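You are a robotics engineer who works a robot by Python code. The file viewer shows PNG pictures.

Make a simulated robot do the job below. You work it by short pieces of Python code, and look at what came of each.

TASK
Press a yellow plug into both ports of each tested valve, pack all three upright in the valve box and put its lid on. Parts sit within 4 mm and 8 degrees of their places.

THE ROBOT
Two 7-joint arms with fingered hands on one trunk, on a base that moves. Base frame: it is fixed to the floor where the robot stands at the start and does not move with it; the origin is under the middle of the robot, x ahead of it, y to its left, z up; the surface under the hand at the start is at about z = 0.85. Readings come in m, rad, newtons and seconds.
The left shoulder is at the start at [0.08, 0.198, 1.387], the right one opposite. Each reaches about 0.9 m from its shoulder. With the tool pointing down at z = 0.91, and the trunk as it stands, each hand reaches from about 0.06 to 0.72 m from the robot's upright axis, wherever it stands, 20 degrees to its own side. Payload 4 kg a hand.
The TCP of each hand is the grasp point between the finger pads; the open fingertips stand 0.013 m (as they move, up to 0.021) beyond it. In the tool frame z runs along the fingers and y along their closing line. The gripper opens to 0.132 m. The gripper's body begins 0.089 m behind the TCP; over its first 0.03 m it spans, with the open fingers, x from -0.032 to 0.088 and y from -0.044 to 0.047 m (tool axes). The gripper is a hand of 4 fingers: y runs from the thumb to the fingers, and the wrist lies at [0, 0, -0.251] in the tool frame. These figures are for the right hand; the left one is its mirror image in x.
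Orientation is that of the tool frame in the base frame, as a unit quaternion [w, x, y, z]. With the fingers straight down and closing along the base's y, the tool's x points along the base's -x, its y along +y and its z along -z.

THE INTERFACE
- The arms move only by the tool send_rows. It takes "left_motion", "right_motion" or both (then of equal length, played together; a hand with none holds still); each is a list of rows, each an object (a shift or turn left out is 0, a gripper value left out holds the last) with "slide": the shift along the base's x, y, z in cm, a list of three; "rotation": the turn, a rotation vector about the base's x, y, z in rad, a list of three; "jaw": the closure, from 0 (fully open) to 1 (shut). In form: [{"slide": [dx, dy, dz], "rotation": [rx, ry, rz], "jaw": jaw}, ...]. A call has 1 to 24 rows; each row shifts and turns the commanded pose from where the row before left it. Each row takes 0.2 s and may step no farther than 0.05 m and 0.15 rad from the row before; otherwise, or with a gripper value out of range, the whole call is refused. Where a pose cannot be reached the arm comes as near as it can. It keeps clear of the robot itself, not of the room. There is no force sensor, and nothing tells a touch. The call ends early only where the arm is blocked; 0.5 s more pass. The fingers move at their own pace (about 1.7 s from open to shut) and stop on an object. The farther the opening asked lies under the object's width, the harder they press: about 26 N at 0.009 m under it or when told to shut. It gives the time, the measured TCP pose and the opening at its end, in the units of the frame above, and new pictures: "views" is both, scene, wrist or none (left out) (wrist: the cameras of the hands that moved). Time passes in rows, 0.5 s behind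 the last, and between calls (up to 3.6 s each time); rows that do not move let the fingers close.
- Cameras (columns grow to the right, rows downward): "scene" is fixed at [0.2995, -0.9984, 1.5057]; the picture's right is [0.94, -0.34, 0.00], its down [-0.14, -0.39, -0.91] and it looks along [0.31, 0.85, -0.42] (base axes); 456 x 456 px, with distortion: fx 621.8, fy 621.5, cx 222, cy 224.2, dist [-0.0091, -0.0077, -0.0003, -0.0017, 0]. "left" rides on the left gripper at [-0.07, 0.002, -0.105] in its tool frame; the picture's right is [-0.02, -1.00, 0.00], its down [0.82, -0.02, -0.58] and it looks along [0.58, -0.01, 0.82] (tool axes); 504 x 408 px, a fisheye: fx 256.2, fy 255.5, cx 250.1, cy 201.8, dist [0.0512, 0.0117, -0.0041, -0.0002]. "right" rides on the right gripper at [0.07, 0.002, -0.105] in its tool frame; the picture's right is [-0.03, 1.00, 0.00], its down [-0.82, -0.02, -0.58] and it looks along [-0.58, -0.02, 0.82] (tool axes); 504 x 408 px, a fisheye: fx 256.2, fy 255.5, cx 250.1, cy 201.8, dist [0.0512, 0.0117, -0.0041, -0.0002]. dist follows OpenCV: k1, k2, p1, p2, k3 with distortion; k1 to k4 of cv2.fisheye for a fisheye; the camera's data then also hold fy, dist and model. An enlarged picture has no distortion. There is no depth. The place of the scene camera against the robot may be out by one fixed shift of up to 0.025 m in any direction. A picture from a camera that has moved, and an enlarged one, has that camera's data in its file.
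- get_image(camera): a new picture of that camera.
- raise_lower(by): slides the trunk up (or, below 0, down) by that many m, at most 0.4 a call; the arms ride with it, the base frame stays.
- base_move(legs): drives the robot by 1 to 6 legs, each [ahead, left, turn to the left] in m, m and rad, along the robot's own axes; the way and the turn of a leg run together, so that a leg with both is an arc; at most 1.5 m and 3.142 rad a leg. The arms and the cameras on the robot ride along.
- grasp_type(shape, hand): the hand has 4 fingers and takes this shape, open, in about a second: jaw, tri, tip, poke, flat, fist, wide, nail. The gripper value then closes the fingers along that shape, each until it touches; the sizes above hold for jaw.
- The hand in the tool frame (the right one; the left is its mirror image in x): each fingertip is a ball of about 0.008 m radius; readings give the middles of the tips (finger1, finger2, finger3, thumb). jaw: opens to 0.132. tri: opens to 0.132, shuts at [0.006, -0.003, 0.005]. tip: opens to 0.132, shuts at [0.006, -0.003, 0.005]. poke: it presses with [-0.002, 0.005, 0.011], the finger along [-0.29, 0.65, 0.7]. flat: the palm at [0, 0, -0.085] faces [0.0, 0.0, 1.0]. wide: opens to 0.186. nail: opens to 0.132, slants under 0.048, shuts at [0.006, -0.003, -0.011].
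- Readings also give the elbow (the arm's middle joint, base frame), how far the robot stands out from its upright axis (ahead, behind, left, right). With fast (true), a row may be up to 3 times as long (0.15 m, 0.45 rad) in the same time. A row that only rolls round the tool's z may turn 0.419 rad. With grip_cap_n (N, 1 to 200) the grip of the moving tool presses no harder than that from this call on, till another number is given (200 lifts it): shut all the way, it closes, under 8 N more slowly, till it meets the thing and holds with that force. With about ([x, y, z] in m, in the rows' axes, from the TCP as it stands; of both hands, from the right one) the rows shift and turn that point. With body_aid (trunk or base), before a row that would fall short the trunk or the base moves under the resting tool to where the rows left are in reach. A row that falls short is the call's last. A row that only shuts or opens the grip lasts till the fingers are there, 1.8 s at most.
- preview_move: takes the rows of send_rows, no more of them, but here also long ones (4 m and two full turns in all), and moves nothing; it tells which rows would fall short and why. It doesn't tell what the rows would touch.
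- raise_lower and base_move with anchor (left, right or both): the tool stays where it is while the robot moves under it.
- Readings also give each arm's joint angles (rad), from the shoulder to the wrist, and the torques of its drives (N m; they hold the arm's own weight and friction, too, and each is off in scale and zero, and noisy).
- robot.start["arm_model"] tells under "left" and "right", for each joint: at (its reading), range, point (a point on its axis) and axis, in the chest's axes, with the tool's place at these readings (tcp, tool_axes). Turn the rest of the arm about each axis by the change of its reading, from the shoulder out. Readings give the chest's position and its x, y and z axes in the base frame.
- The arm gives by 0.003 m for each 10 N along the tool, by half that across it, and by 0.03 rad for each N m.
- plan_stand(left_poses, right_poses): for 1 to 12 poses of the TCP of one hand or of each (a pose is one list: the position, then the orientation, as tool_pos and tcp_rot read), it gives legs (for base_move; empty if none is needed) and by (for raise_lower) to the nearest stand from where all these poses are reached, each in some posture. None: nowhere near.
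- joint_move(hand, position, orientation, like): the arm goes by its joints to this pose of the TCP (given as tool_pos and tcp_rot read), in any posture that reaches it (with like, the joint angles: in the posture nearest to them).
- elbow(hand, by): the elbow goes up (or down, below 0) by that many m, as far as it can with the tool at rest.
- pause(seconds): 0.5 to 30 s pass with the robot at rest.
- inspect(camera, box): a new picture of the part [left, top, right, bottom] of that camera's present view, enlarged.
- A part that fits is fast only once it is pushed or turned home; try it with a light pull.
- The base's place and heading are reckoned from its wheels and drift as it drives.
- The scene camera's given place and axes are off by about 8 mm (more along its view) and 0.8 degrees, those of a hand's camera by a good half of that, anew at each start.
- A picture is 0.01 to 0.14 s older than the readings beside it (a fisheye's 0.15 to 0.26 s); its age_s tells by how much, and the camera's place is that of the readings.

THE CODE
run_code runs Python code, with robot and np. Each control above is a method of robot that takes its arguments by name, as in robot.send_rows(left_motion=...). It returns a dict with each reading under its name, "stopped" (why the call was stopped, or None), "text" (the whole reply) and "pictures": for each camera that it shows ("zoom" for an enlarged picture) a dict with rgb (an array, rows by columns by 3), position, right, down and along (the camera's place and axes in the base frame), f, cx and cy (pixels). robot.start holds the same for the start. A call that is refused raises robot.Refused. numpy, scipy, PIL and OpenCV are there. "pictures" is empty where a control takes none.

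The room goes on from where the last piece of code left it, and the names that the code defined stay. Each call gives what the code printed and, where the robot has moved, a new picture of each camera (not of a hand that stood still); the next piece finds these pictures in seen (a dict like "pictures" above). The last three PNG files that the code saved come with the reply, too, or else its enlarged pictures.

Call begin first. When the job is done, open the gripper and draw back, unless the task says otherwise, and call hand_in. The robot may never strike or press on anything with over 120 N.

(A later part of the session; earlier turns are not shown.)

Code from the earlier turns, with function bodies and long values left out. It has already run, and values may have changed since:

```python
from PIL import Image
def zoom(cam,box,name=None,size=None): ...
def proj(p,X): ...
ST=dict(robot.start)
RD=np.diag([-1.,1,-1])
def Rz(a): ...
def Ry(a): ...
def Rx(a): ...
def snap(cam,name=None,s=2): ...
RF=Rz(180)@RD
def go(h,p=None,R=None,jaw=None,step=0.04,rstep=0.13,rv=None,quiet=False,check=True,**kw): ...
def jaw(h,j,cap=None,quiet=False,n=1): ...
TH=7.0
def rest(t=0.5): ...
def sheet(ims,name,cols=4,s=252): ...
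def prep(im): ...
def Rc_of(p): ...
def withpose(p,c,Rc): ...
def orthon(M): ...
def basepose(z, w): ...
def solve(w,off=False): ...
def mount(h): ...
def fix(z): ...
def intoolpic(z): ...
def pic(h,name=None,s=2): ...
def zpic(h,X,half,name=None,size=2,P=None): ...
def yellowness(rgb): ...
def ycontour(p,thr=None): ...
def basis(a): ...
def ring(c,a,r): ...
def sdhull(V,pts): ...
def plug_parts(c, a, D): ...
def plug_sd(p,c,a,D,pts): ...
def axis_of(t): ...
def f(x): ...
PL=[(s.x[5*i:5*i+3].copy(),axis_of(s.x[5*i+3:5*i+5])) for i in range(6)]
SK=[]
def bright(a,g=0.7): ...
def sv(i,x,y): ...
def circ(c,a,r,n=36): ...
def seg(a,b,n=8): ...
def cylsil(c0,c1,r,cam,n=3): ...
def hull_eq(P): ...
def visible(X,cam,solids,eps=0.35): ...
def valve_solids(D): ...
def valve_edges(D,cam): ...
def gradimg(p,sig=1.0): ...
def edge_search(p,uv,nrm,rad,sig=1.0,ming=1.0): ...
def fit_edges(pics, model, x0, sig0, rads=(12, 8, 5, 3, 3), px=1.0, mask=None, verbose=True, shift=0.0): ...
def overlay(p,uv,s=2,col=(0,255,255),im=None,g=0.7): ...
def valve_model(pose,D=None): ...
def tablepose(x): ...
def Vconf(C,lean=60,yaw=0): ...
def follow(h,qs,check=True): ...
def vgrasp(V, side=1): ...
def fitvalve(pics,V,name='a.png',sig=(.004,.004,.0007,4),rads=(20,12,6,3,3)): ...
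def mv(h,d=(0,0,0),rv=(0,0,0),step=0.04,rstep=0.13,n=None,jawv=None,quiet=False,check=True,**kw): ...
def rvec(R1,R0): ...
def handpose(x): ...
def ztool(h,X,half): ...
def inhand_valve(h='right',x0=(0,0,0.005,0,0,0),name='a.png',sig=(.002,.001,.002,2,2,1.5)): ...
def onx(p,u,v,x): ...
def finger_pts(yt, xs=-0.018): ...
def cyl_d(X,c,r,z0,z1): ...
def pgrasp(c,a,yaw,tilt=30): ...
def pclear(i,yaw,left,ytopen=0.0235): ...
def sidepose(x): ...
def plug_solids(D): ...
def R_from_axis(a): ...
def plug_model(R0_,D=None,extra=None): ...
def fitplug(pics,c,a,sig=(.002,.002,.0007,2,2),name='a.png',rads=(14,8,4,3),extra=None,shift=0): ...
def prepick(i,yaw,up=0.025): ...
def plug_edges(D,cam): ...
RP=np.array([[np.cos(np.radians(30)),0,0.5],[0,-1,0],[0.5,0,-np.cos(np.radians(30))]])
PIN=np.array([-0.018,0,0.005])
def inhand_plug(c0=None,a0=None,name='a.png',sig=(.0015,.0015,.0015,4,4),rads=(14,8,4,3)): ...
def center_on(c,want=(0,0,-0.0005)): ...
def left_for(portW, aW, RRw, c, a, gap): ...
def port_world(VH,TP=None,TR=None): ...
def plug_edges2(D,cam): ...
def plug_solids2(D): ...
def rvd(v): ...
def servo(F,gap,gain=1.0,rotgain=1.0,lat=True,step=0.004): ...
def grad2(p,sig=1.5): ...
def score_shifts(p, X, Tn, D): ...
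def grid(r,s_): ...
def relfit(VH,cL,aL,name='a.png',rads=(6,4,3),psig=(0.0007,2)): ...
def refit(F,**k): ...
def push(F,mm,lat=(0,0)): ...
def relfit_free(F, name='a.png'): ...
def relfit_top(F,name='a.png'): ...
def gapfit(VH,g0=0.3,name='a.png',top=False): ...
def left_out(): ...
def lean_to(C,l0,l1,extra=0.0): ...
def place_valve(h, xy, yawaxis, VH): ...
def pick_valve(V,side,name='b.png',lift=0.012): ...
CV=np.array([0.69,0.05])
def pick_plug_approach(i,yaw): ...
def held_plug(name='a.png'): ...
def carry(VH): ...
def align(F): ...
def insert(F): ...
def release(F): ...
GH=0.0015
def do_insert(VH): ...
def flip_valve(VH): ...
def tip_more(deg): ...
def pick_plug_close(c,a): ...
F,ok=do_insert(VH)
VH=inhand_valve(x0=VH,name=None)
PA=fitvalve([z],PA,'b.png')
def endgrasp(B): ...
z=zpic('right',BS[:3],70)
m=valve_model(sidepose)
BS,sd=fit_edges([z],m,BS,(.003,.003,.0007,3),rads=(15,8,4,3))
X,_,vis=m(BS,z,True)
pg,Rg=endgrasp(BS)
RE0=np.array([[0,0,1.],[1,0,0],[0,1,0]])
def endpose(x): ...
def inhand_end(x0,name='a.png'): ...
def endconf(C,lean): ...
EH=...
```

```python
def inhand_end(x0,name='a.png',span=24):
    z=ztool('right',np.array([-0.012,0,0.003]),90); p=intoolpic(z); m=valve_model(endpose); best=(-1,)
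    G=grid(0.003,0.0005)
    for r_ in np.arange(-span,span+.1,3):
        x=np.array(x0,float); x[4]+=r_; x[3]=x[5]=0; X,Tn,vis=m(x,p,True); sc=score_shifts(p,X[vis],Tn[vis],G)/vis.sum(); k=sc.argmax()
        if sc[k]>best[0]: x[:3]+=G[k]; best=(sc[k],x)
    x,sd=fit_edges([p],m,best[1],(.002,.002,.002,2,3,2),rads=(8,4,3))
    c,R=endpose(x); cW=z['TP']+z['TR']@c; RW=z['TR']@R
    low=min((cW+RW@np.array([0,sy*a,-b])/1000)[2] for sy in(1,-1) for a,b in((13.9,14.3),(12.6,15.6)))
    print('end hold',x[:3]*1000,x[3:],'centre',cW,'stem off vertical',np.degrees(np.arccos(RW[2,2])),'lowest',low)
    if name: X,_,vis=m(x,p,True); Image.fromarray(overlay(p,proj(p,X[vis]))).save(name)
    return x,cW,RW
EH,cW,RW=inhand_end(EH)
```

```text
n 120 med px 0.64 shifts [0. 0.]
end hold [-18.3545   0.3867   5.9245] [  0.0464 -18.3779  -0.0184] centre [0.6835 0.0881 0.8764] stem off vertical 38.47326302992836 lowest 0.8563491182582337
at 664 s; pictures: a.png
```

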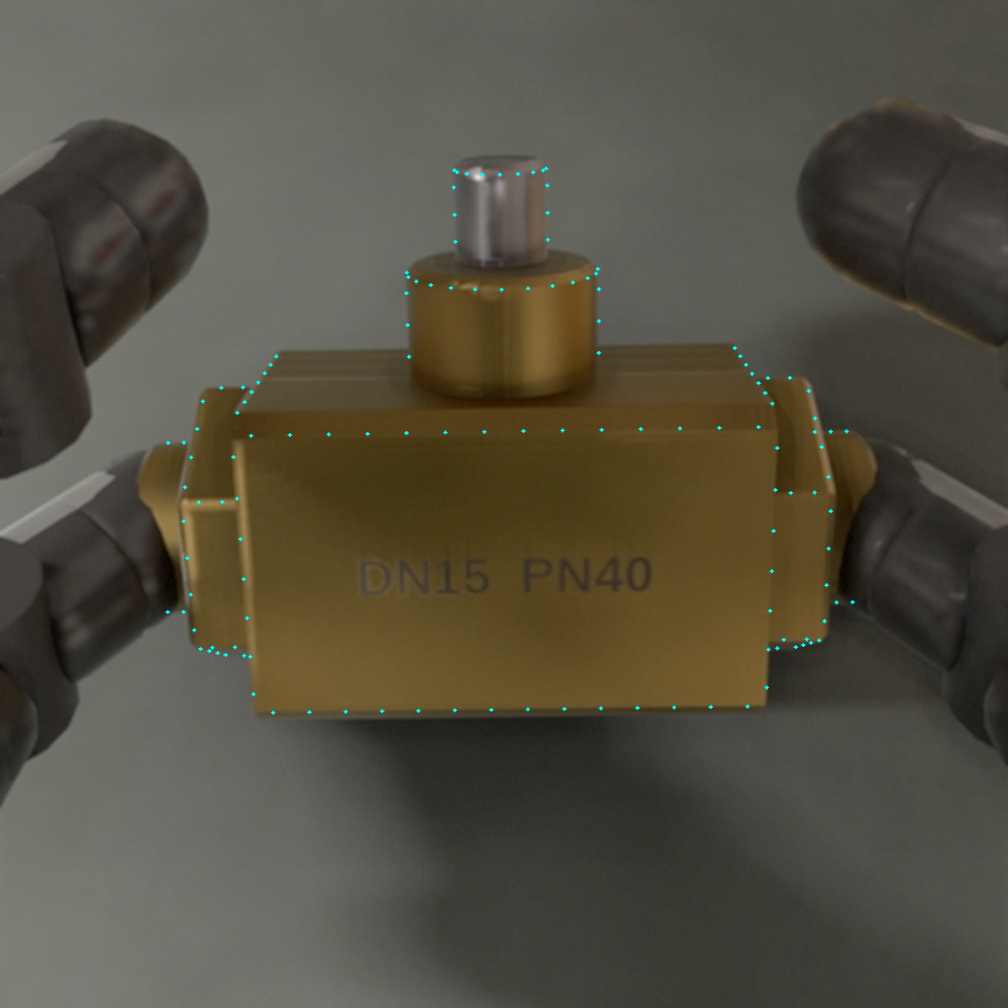

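```python
ey=Rz(TH)[:,1]
mv('right',[0,0,-0.0058],step=0.002,quiet=True); rest(); EH,cW,RW=inhand_end(EH,None,9)
prevp=np.array([-20.05*np.sin(np.radians(3)),20.05*np.cos(np.radians(3))])
for ang in (15,28,42):
    q_=np.array([-20.05*np.sin(np.radians(ang)),20.05*np.cos(np.radians(ang))]); d=(q_-prevp)/1000; prevp=q_
    mv('right',ey*d[0]+[0,0,d[1]],step=0.0015,quiet=True); rest()
    x=EH.copy(); x[4]+=10; EH,cW,RW=inhand_end(x,span=12)
```

```text
n 122 med px 0.72 shifts [0. 0.]
end hold [-18.1703   0.4325   5.778 ] [ -0.332  -17.8742  -0.3613] centre [0.6844 0.0901 0.8727] stem off vertical 37.647593249779284 lowest 0.8526156357331511
n 125 med px 0.65 shifts [0. 0.]
end hold [-18.5689   0.4625   6.227 ] [ -0.0223 -16.806   -0.2535] centre [0.6844 0.0881 0.8718] stem off vertical 36.323460717919176 lowest 0.8517838737756215
n 125 med px 0.78 shifts [0. 0.]
end hold [-18.063    0.3434   5.5322] [ -0.3565 -15.85    -0.4497] centre [0.6856 0.0833 0.8723] stem off vertical 35.385892290078075 lowest 0.852250969878533
n 133 med px 0.58 shifts [0. 0.]
end hold [-17.7621   0.3023   5.8817] [-0.0579 -2.7256 -0.1413] centre [0.6855 0.0786 0.8714] stem off vertical 22.22915219106648 lowest 0.8521905446285308
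at 670 s; pictures: scene, right, a.png
```

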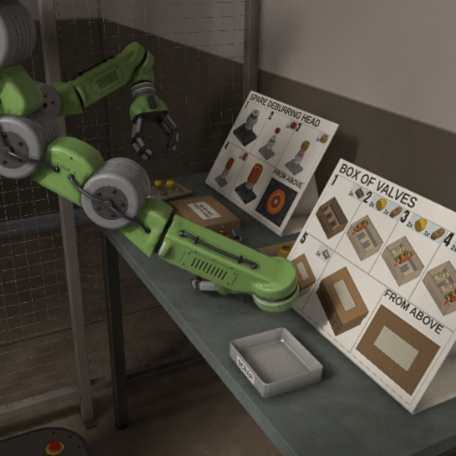

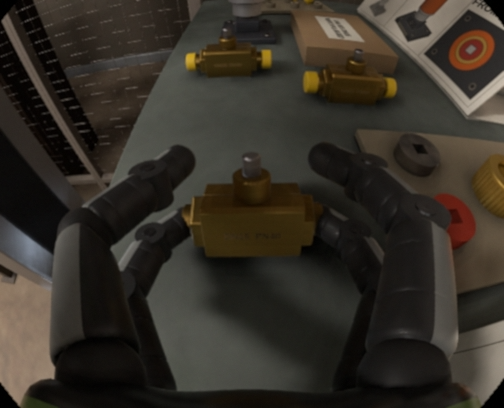

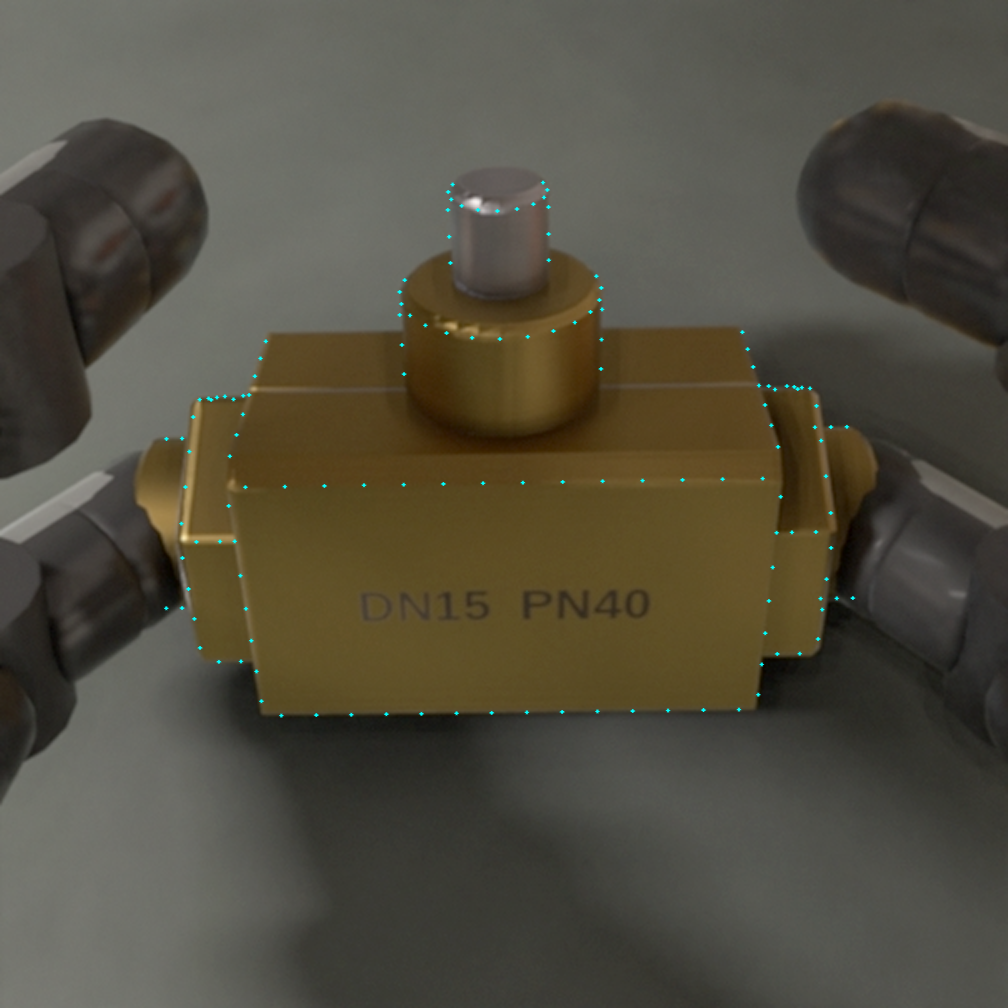

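```python
for i in range(3):
    mv('right',-ey*0.0035+[0,0,-0.0014],step=0.0015,quiet=True); rest()
    x=EH.copy(); x[4]+=8; EH,cW,RW=inhand_end(x,span=12)
    if np.degrees(np.arccos(RW[2,2]))<5: break
if np.degrees(np.arccos(RW[2,2]))<15:
    mv('right',[0,0,0.0005],quiet=True); jaw('right',0.5); jaw('right',0.25); rest()
    EH,cW,RW=inhand_end(EH,span=9)
```

```text
n 148 med px 0.52 shifts [0. 0.]
end hold [-17.2471   0.2468   5.8409] [0.1226 8.2551 0.002 ] centre [0.6864 0.0745 0.8691] stem off vertical 11.27929388523708 lowest 0.851317391490733
n 151 med px 0.56 shifts [0. 0.]
end hold [-17.6454   0.2789   5.7291] [-0.3343 19.1806 -0.0077] centre [0.686  0.0704 0.8664] stem off vertical 0.4221324239807707 lowest 0.8507525613510918
jaw 0.5 0.0625 [[0.0177, 0.0409, 0.0047], [-0.0181, 0.0361, 0.0052], [-0.0171, -0.0368, 0.005], [0.0188, -0.0416, 0.0052]]
jaw 0.25 0.0965 [[0.0184, 0.0583, 0.005], [-0.0186, 0.0569, 0.0058], [-0.0181, -0.0567, 0.0049], [0.0182, -0.0585, 0.0047]]
n 157 med px 0.59 shifts [0. 0.]
end hold [-15.6208   1.3315   4.0995] [ 0.1159 19.6528  0.2036] centre [0.6864 0.0711 0.8668] stem off vertical 0.15338488272823333 lowest 0.8511915368990043
at 677 s; pictures: scene, right, a.png
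```

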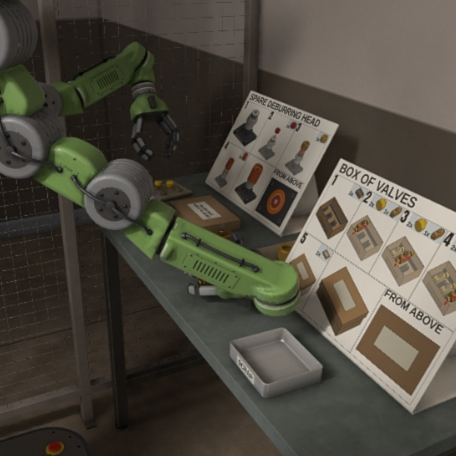

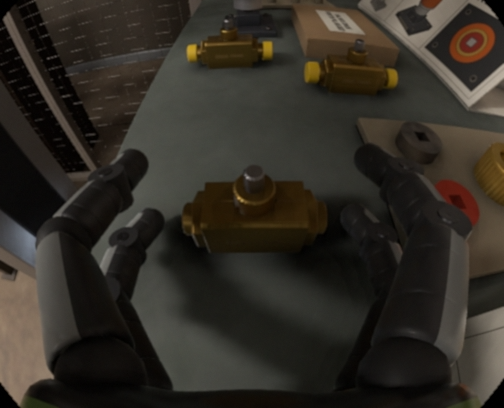

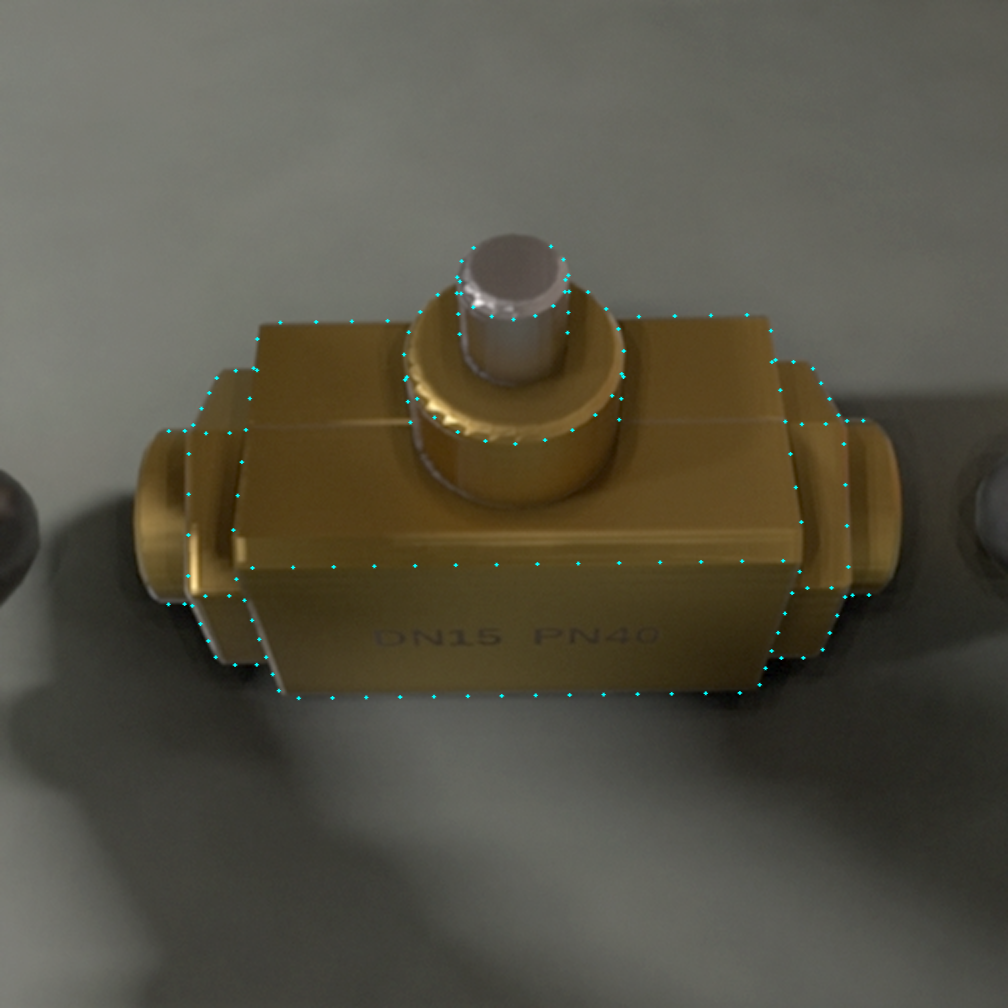

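```python
VB=np.r_[cW[:2],0.8668,np.degrees(np.arctan2(RW[1,0],RW[0,0]))]; print(VB)
mv('right',[0,0,0.075],step=0.02)
go('right',[0.686,0.07,0.95],Rz(TH-90)@RD); jaw('right',0.6)
go('right',[0.686,0.07,0.94],Rz(TH)@RD)
side=1 if abs(VB[3])>90 else -1
VH=pick_valve(VB,side)
p_,R_,_,_=Vconf([CV[0],CV[1],0.8785],0); go('right',p_,R_,step=0.012,rstep=0.1)
lean_to(CV,0,60,0.005); VH=inhand_valve(x0=VH)
def pclear2(i,yaw,left,tilt=36,ytopen=0.0235):
    p,R=pgrasp(*PL[i],yaw,tilt); dm=9
    for yt,xs in((ytopen,-0.018),(0.016,-0.018),(ytopen,0.018),(0.006,0.018)):
        F_,rad=finger_pts(yt,xs); nl=np.array([[xs+dx,s_*(yt+0.002),0.0125] for s_ in(1,-1) for dx in(-0.003,0.003)])
        X=p+np.vstack([F_,nl])@R.T; rad=np.r_[rad,[0.0015]*4]
        for s_ in SK: dm=min(dm,(cyl_d(X,s_,0.0095,0.85,0.8677)-rad).min())
        for k in left:
            if k!=i: dm=min(dm,(cyl_d(X,PL[k][0],0.0108,0.85,PL[k][0][2]+0.006)-rad).min())
    return dm
yaws=np.arange(-90,125,10); print(' ',yaws)
for i,left in ((2,[3]),(3,[2]),(2,[]),(3,[])): print(i,left,np.round([pclear2(i,y,left)*1000 for y in yaws],1))
```

```text
[0.6864 0.0711 0.8668 6.9916]
right pos [0.6829 0.0728 0.9589] open 0.0965 J [ 0.58  0.01  1.07  0.2   2.09 -2.6   0.55]
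right pos [0.6891 0.0694 0.9487] open 0.0965 J [ 0.04 -0.48  1.36  0.97  0.88 -2.35  0.83] perr [ 3.1 -0.6 -1.3] rerr [ 0.16  0.01 -0.03]
jaw 0.6 0.0503 [[0.0179, 0.0314, 0.0051], [-0.0186, 0.0294, 0.0052], [-0.0177, -0.031, 0.0041], [0.0176, -0.0343, 0.0054]]
right pos [0.6862 0.0704 0.94  ] open 0.0515 J [ 0.03 -0.37  1.1   1.2   0.98 -2.5  -0.62] perr [0.2 0.4 0. ] rerr [ 0.  0. -0.]
n 160 med px 0.42 shifts [0. 0.]
valve [0.6852 0.0718 0.868  6.8401] d [-1.1695  0.7412  1.1553]
jaw 1 0.0232 [[0.0177, 0.0197, 0.0053], [-0.0181, 0.0188, 0.005], [-0.0172, -0.0191, 0.0047], [0.0179, -0.0182, 0.0051]]
right pos [0.6848 0.0714 0.8836] open 0.0239 J [ 0.04 -0.33  0.94  1.18  0.81 -2.25 -0.8 ]
n 160 med px 0.43 shifts [0. 0.]
in hand [-0.1391  0.8229  4.2698] [ 0.5342 -0.5369  1.3583] sd [0.0557 0.0484 0.0882] [0.1257 0.1137 0.088 ]
right pos [0.6907 0.0497 0.8843] open 0.0239 J [ 0.08 -0.42  1.17  0.97  0.72 -2.12  0.64] perr [ 0.7 -0.3  0.8] rerr [-0.48 -0.19  0.29]
right pos [0.689  0.0465 0.9087] open 0.0241 J [ 0.59  0.04  0.99  0.27  1.82 -2.46  0.39]
n 160 med px 0.53 shifts [0. 0.]
in hand [-0.2662  0.9187  4.3972] [0.9173 0.437  1.382 ] sd [0.0588 0.0492 0.0936] [0.1302 0.12   0.0863]
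  [-90 -80 -70 -60 -50 -40 -30 -20 -10   0  10  20  30  40  50  60  70  80  90 100 110 120]
2 [3] [ -2.9  -2.3  -2.2  -2.1  -2.1  -2.2  -2.3  -1.9  -1.3  -0.6   0.9   2.8  -0.5  -4.1  -8.4 -10.6 -11.   -8.9  -6.5  -3.4  -1.2  -2.2]
3 [2] [-5.1 -1.9  1.2  0.4  0.1 -0.3 -0.1  0.   0.1 -0.  -1.8 -3.9 -4.2 -7.2 -8.  -8.9 -7.8 -3.9 -1.4  2.4  1.2 -0.4]
2 [] [-2.9 -2.3 -2.2 -2.1 -2.1 -2.2 -2.3 -1.9 -1.3 -0.6  0.9  2.8  4.8  6.8  5.6  1.8 -0.6 -2.2 -2.9 -2.3 -1.2 -2.2]
3 [] [ 1.4  1.4  1.2  0.4  0.1 -0.3 -0.1  0.   0.1 -0.  -1.8 -3.9 -4.2 -3.  -1.5  1.3  2.6  1.4  1.6  2.5  1.2 -0.4]
at 700 s; pictures: scene, right, b.png, a.png
```

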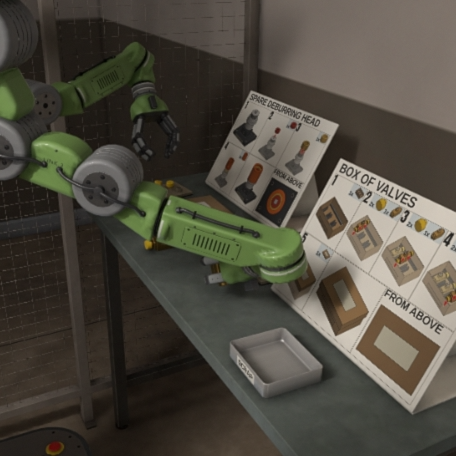

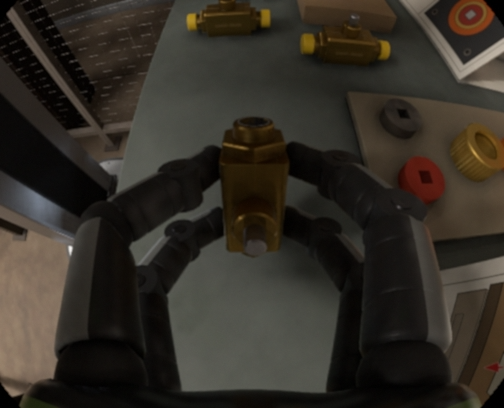

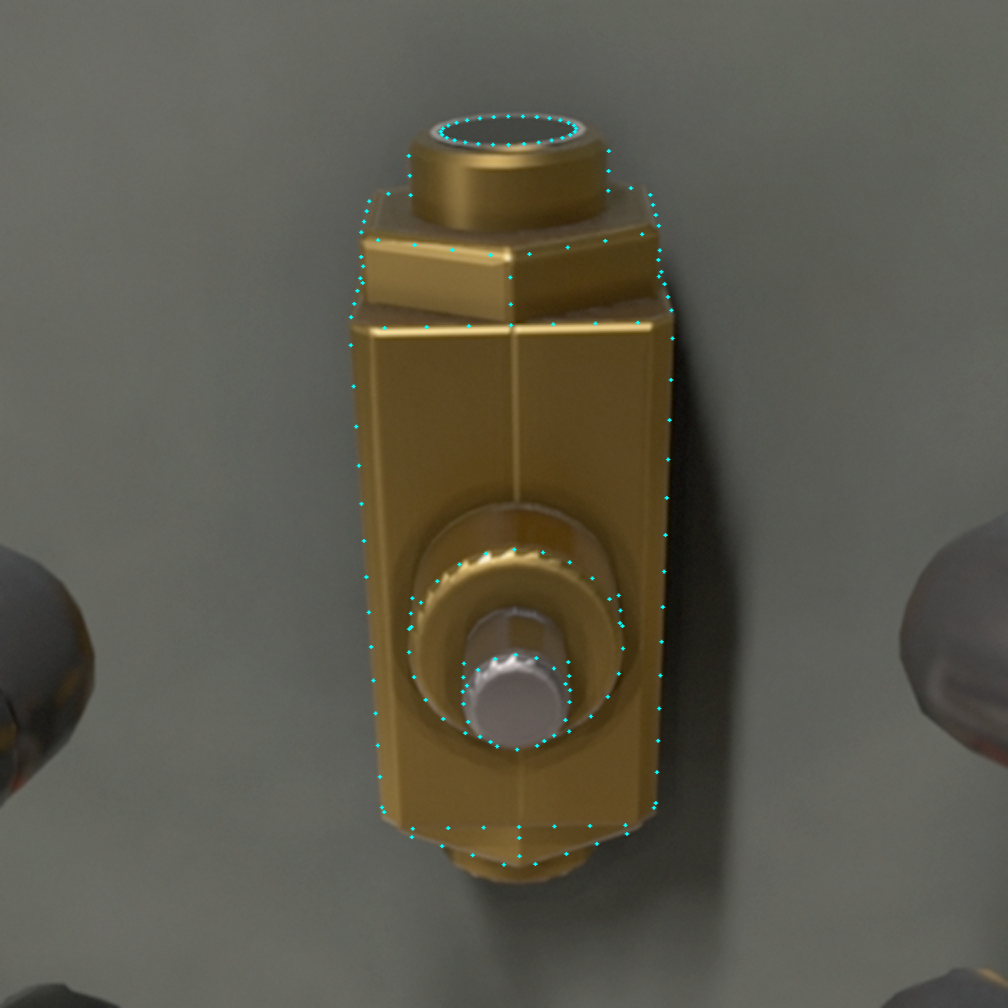

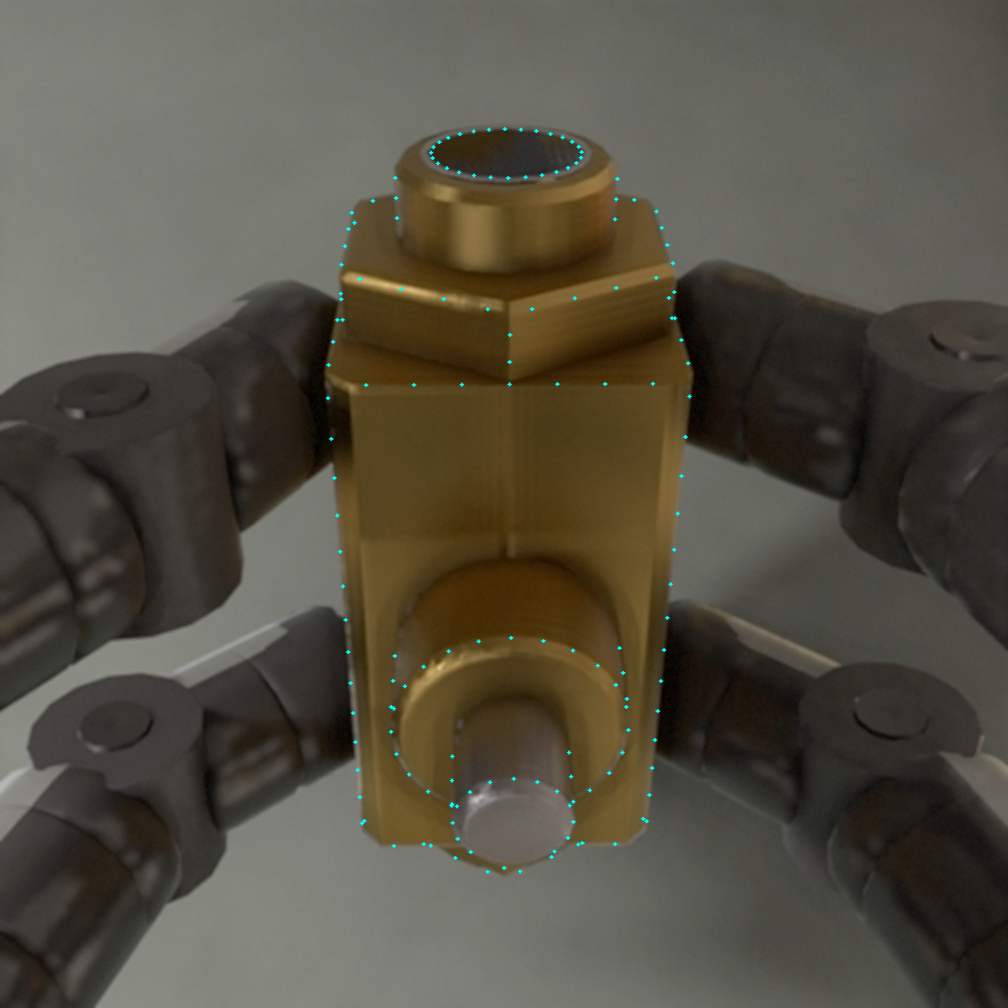

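```python
def pick_plug_approach(i,yaw,tilt=30):
    jaw('left',0.755,quiet=True); rest(1)
    p,R=pgrasp(*PL[i],yaw,tilt)
    go('left',[min(p[0],0.72),min(p[1],0.60),1.01],R,quiet=True)
    go('left',p+[0,0,0.025],R,step=0.025,quiet=True); rest()
    z=zpic('left',PL[i][0],50); c,a=fitplug([z],*PL[i],name='b.png',sig=(.0015,.0015,.0005,1.5,1.5))
    p,R=pgrasp(c,a,yaw,tilt)
    mv('left',p-z['TP']+[0,0,0.003],rvec(R,z['TR']),step=0.006); rest()
    a0=Ry(30-tilt)@RP[:,2]
    return inhand_plug(PIN-a0*(GH+0.003),a0)
ch_,ah_=pick_plug_approach(2,20,36)
```

```text
n 68 med px 0.57 shifts [0. 0.]
plug [716.3507 651.2287 872.6375] d [-0.7802 -0.9669  0.8698] axis [0.0953 0.0959 0.9908] dtilt [-2.0873  1.577 ] sd [0.2136 0.0725 0.1913] [0.2572 0.2547]
left pos [0.7281 0.6559 0.8883] open 0.0315 J [ 0.4  -0.23  0.87  1.05  0.55 -1.43 -1.33]
n 56 med px 0.82 shifts [0. 0.]
plug [-19.8415   0.7042   8.1438] d [ 0.8036  0.7042 -0.4967] axis [ 0.5037 -0.0118 -0.8638] dtilt [0.6776 5.7498] sd [0.157  0.0307 0.3283] [0.2874 0.4322]
  from pinch, plug axes (mm) [-0.0228 -0.7042 -3.6434] tilt [0.2499 0.6765]
at 709 s; pictures: scene, left, b.png, a.png
```

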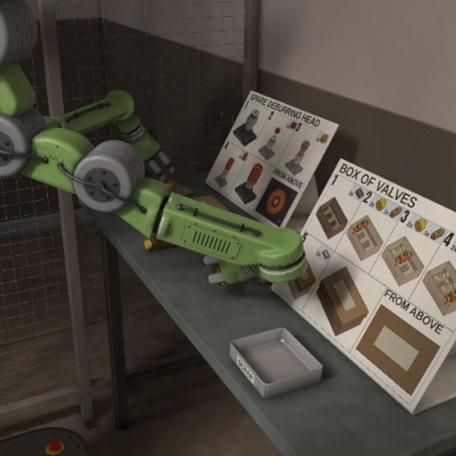

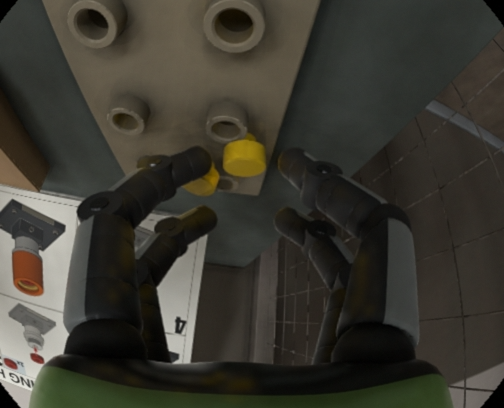

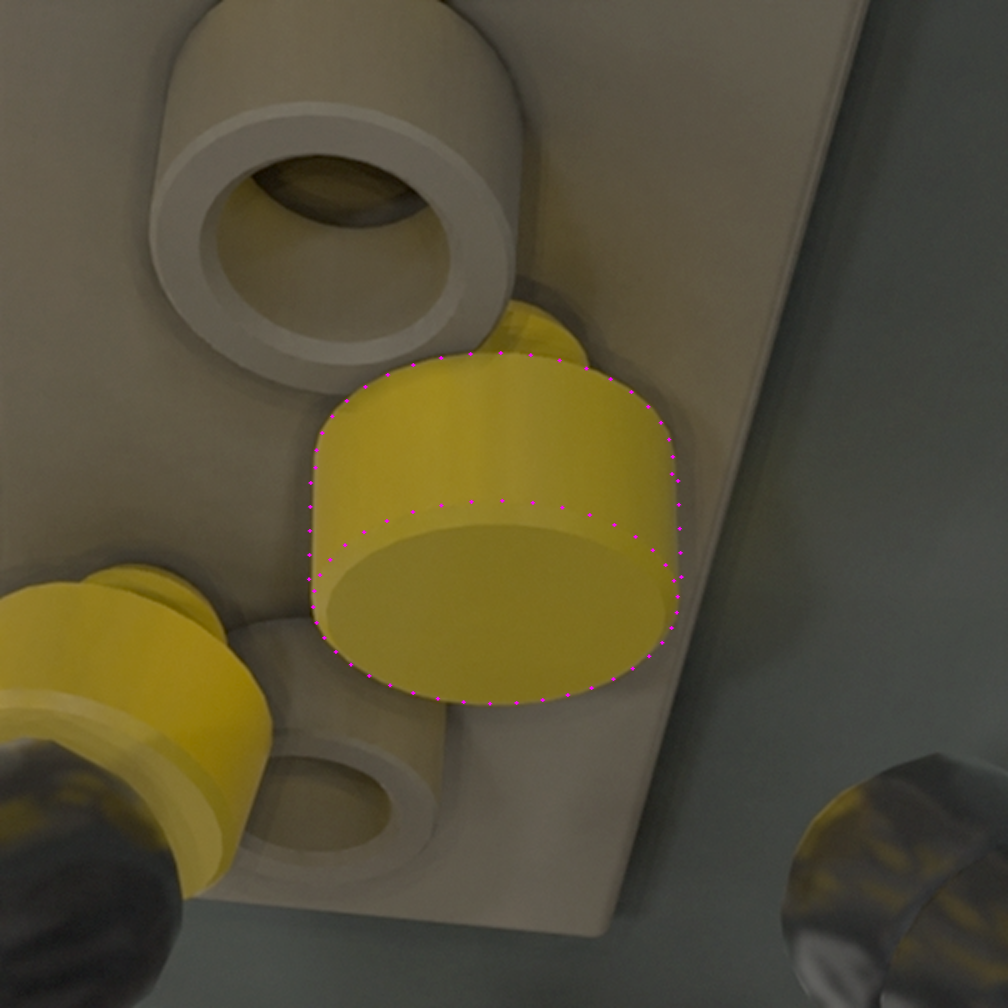

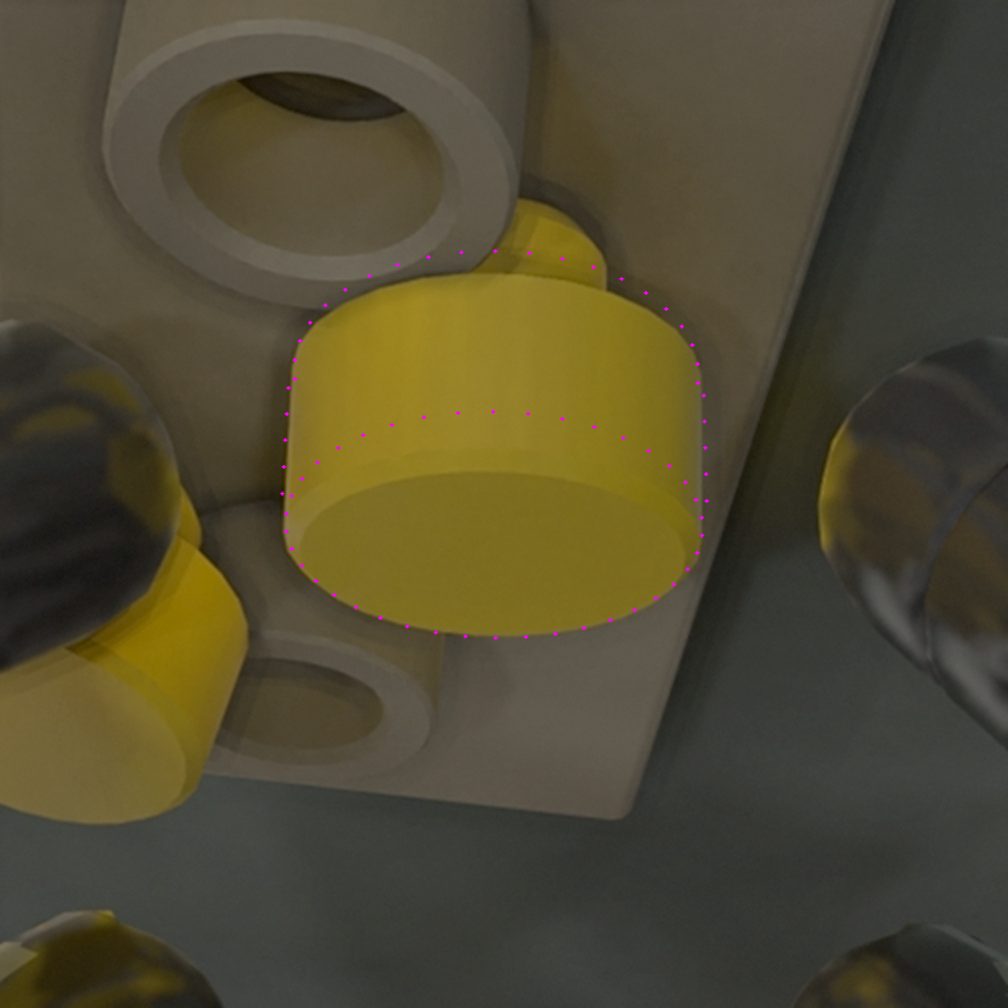

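```python
def inhand_plug(c0=None,a0=None,name='a.png'):
    c0=PIN-RP[:,2]*GH if c0 is None else c0; a0=RP[:,2] if a0 is None else a0
    p=intoolpic(ztool('left',PIN,50)); m=plug_model(R_from_axis(a0)); X,Tn,vis=m(np.r_[c0,0,0],p,True)
    G=grid(0.003,0.0003); c0=c0+G[(score_shifts(p,X[vis],Tn[vis],G)-0.3*(G**2).sum(1)/1e-6).argmax()]
    c,a=fitplug([p],c0,a0,sig=(.001,.001,.001,1,1),name=name,rads=(6,4,3))
    print('  from pinch, plug axes (mm)',RP.T@(c-PIN)*1000,'tilt',np.degrees(RP.T@a)[:2]); return c,a
a0=Ry(-6)@RP[:,2]; ch_,ah_=inhand_plug(PIN-a0*0.004,a0)
```

```text
n 74 med px 0.54 shifts [0. 0.]
plug [-19.6762   0.7001   7.3546] d [0.0749 0.1001 0.0185] axis [ 0.5876 -0.0002 -0.8092] dtilt [0.0125 0.0162] sd [0.1093 0.027  0.2262] [0.1857 0.1904]
  from pinch, plug axes (mm) [-0.2744 -0.7001 -2.8772] tilt [5.9729 0.0125]
at 709 s; pictures: a.png
```

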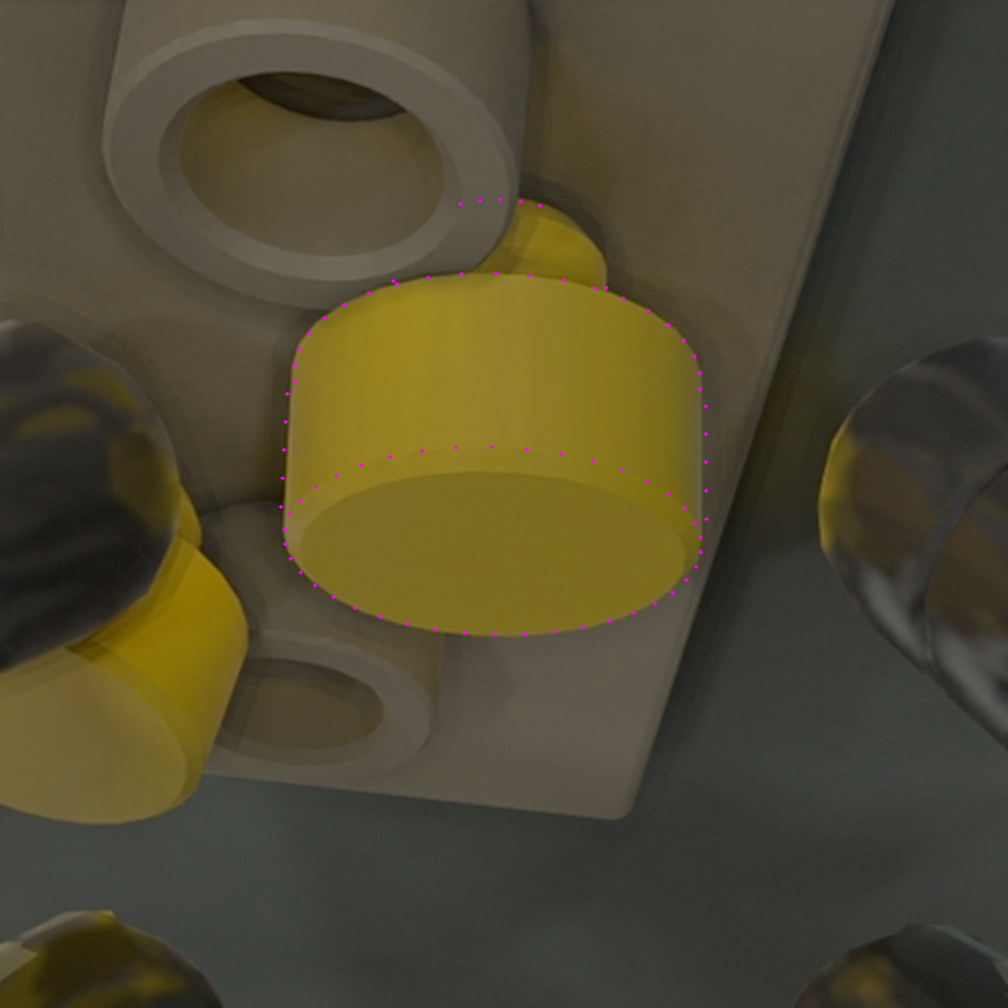

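```python
ch_,ah_=pick_plug_close(ch_,ah_)
```

```text
n 73 med px 0.53 shifts [0. 0.]
plug [-17.8549  -0.7076   6.174 ] d [-0.3049 -0.1076 -0.725 ] axis [ 0.5863 -0.0027 -0.8101] dtilt [0.1399 0.0882] sd [0.1149 0.0277 0.2271] [0.1876 0.1861]
  from pinch, plug axes (mm) [ 0.7127  0.7076 -0.9441] tilt [5.8852 0.1524]
jaw 1 0.009 [[-0.0188, 0.0169, 0.0043], [0.0178, 0.006, 0.0041], [0.0175, -0.0034, 0.0046], [-0.0189, -0.0123, 0.0043]]
n 76 med px 0.33 shifts [0. 0.]
held plug from pinch (mm) [ 1.61 -2.42  0.24] tilt [10.  -1.4]
at 715 s; pictures: scene, left, c.png, a.png
```

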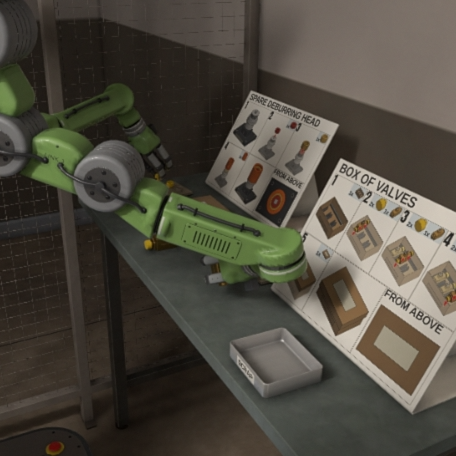

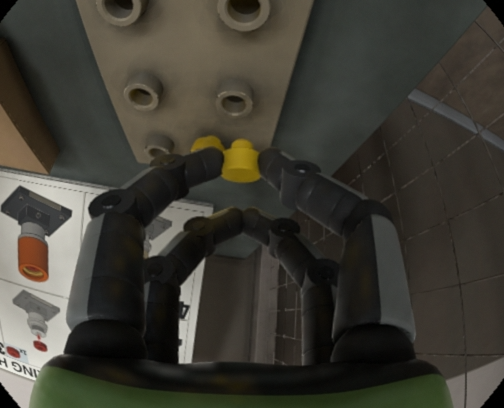

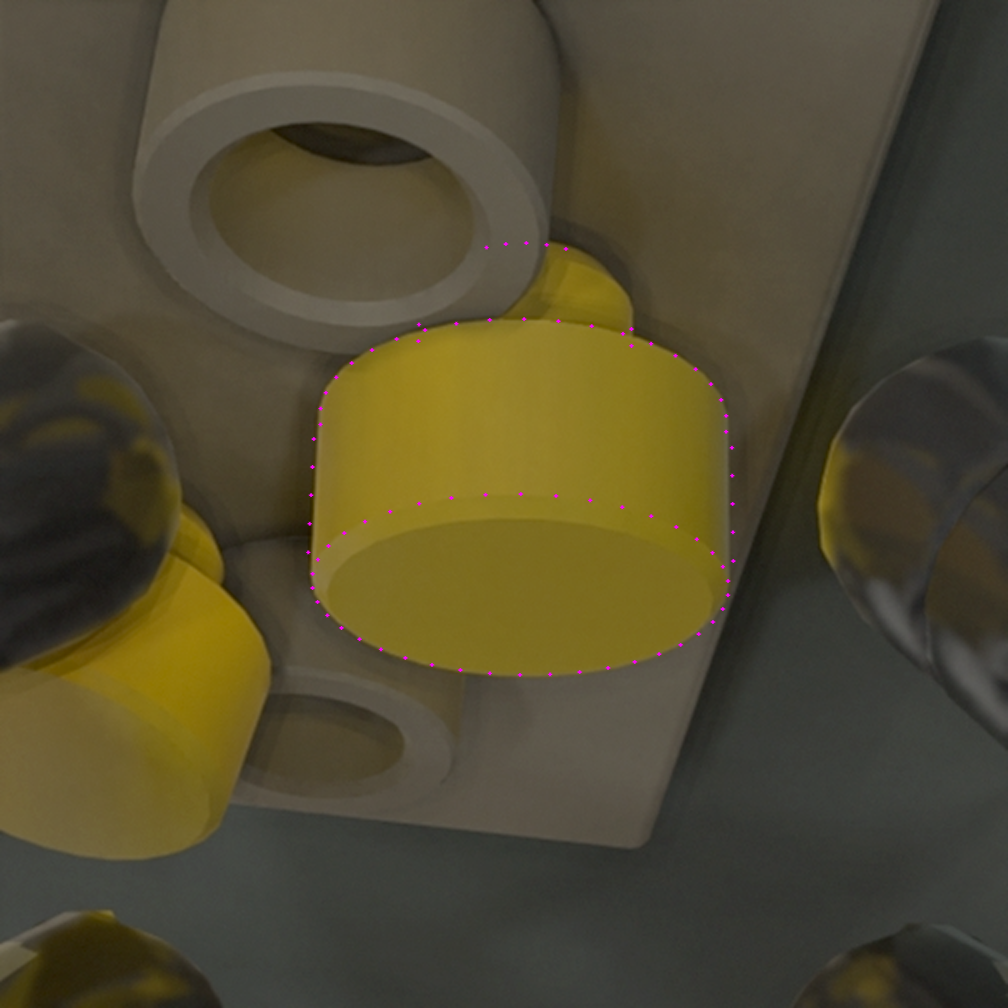

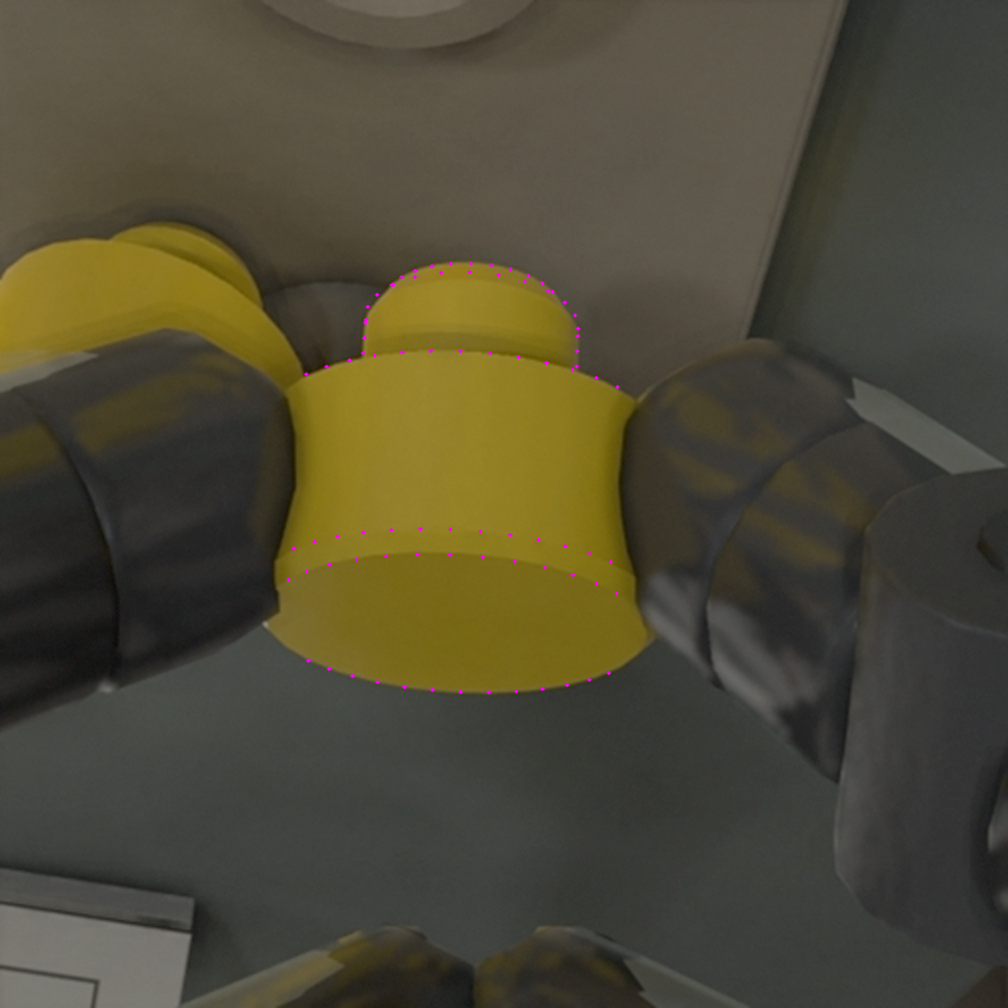

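```python
F,ok=do_insert(VH)
```

```text
n 78 med px 0.38 shifts [0. 0.]
held plug from pinch (mm) [ 2.56 -2.16  0.2 ] tilt [10.2 -0.5]
left pos [0.69   0.0793 0.9706] open 0.0000 J [-0.39 -0.07  0.71  0.91  1.63 -1.45 -2.59]
n 233 med px 0.49 shifts [0. 0. 0. 0.]
gap 12.64  tip y,z 2.39 0.73  head y,z 2.25 0.45 tilt y,z -0.6 -1.2 | valve in hand [-0.18  1.03  4.3 ] [0.9 1.  1.5] | kin [-0.2 -0.5 -3.5] | plug in hand [ 2.11 -3.33 -0.87] [ 9.3 -0.2]
n 215 med px 0.6 shifts [0. 0. 0. 0.]
gap 7.35  tip y,z 0.40 -0.87  head y,z 0.42 -0.78 tilt y,z 0.1 0.4 | valve in hand [-0.28  1.06  4.39] [0.7 0.9 1.5] | kin [ 0.1 -0.1 -3.6] | plug in hand [ 0.58 -3.06 -4.04] [10.  -0.4]
n 203 med px 0.57 shifts [0. 0. 0. 0.]
gap 7.63  tip y,z -0.26 -1.69  head y,z -0.33 -1.31 tilt y,z -0.3 1.7 | valve in hand [-0.2   1.06  4.14] [0.9 0.9 1.5] | kin [ 0.7 -1.3 -3.1] | plug in hand [-1.18 -3.11 -4.41] [11.1 -0.2]
n 173 med px 0.49 shifts [0. 0. 0. 0.]
gap 7.03  tip y,z 0.02 -0.67  head y,z 0.11 -0.57 tilt y,z 0.4 0.4 | valve in hand [-0.41  1.07  4.43] [0.7 0.8 1.4] | kin [-0.1 -1.2 -3.8] | plug in hand [-2.69 -3.25 -5.84] [ 9.9 -0.8]
n 184 med px 0.6 shifts [0. 0. 0. 0.]
gap 7.58  tip y,z -0.03 -1.61  head y,z -0.16 -1.25 tilt y,z -0.6 1.6 | valve in hand [-0.15  1.08  4.44] [0.8 1.3 1.3] | kin [-0.9 -0.7 -3.7] | plug in hand [-3.52 -2.84 -7.49] [11.7  0.1]
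n 208 med px 0.64 shifts [0. 0. 0. 0.]
gap 8.29  tip y,z -0.17 -4.70  head y,z -0.70 -3.99 tilt y,z -2.4 3.1 | valve in hand [-0.15  1.16  4.66] [0.7 1.7 1.2] | kin [ 1.  -0.2 -2.6] | plug in hand [-6.48 -2.81 -7.37] [13.5  1.6]
not aligned
at 737 s; pictures: scene, left, a.png
```

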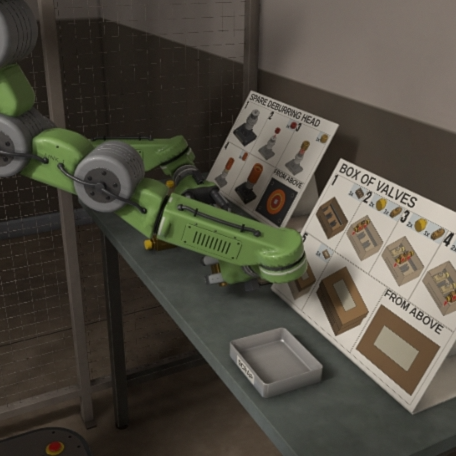

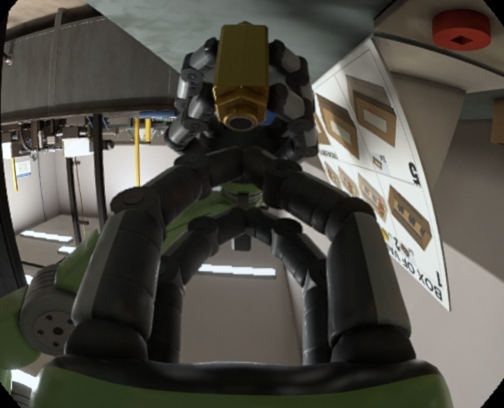

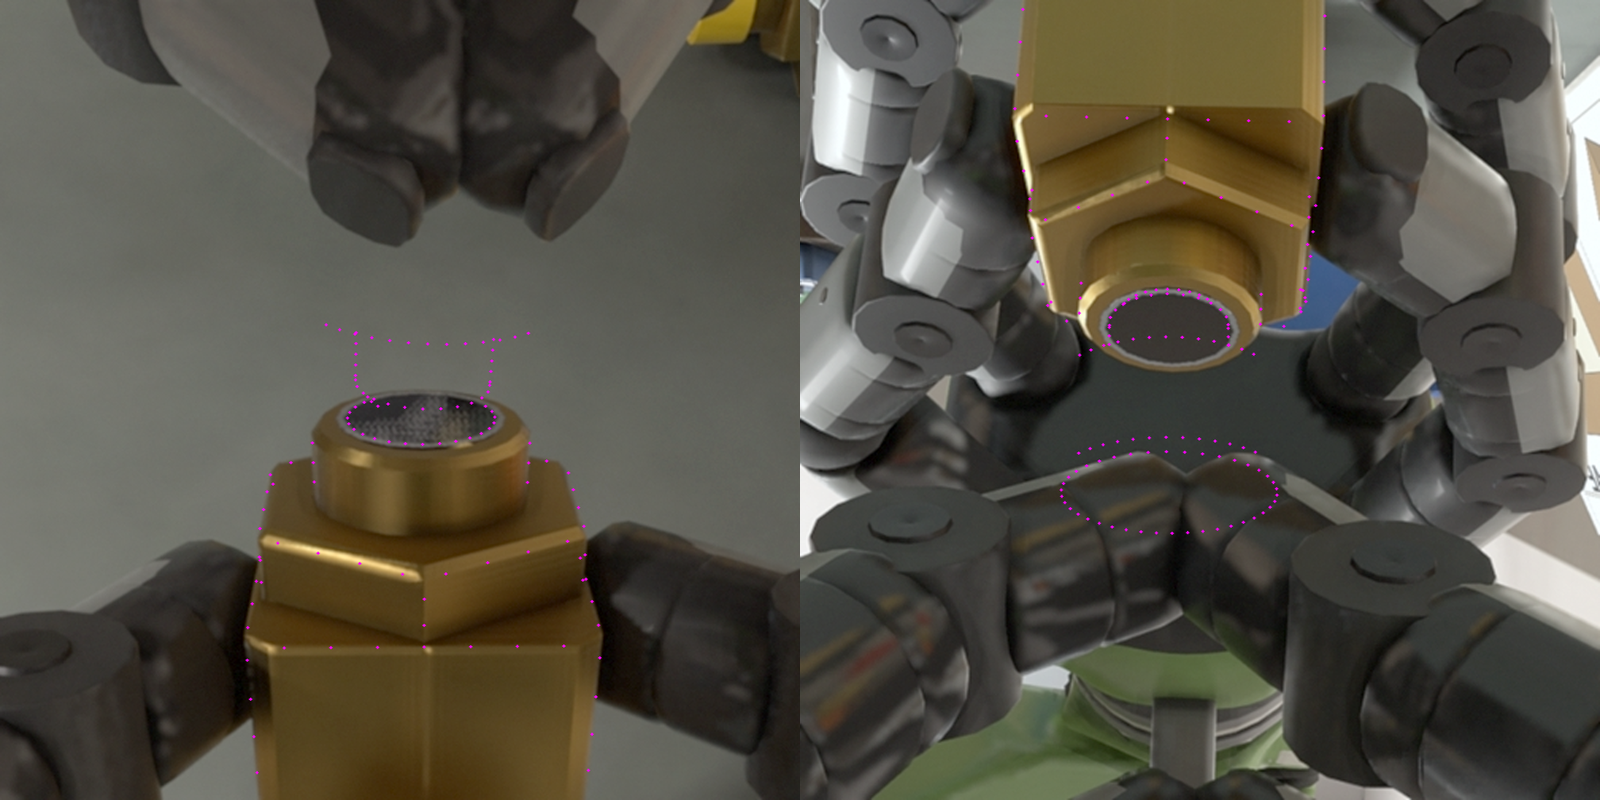

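```python
mv('left',F['RvW']@np.array([0.03,0,0]),step=0.01,quiet=True)
go('left',[0.68,0.18,1.03],None,quiet=True)
jaw('left',0.0,quiet=True)
go('left',[0.66,0.27,1.04],Rz(TH-90)@RF@Ry(5)); rest()
snap('left','a.png'); snap('right','b.png'); zoom('scene',[100,150,400,450],'c.png',2);
```

```text
left pos [0.6594 0.2699 1.0383] open 0.1315 J [-0.46 -0.25  1.39  0.9   1.19 -2.65 -1.54] perr [-0.6 -0.1 -1.7] rerr [ 0.05 -0.09  0.15]
at 743 s; pictures: scene, left, a.png, b.png, c.png
```

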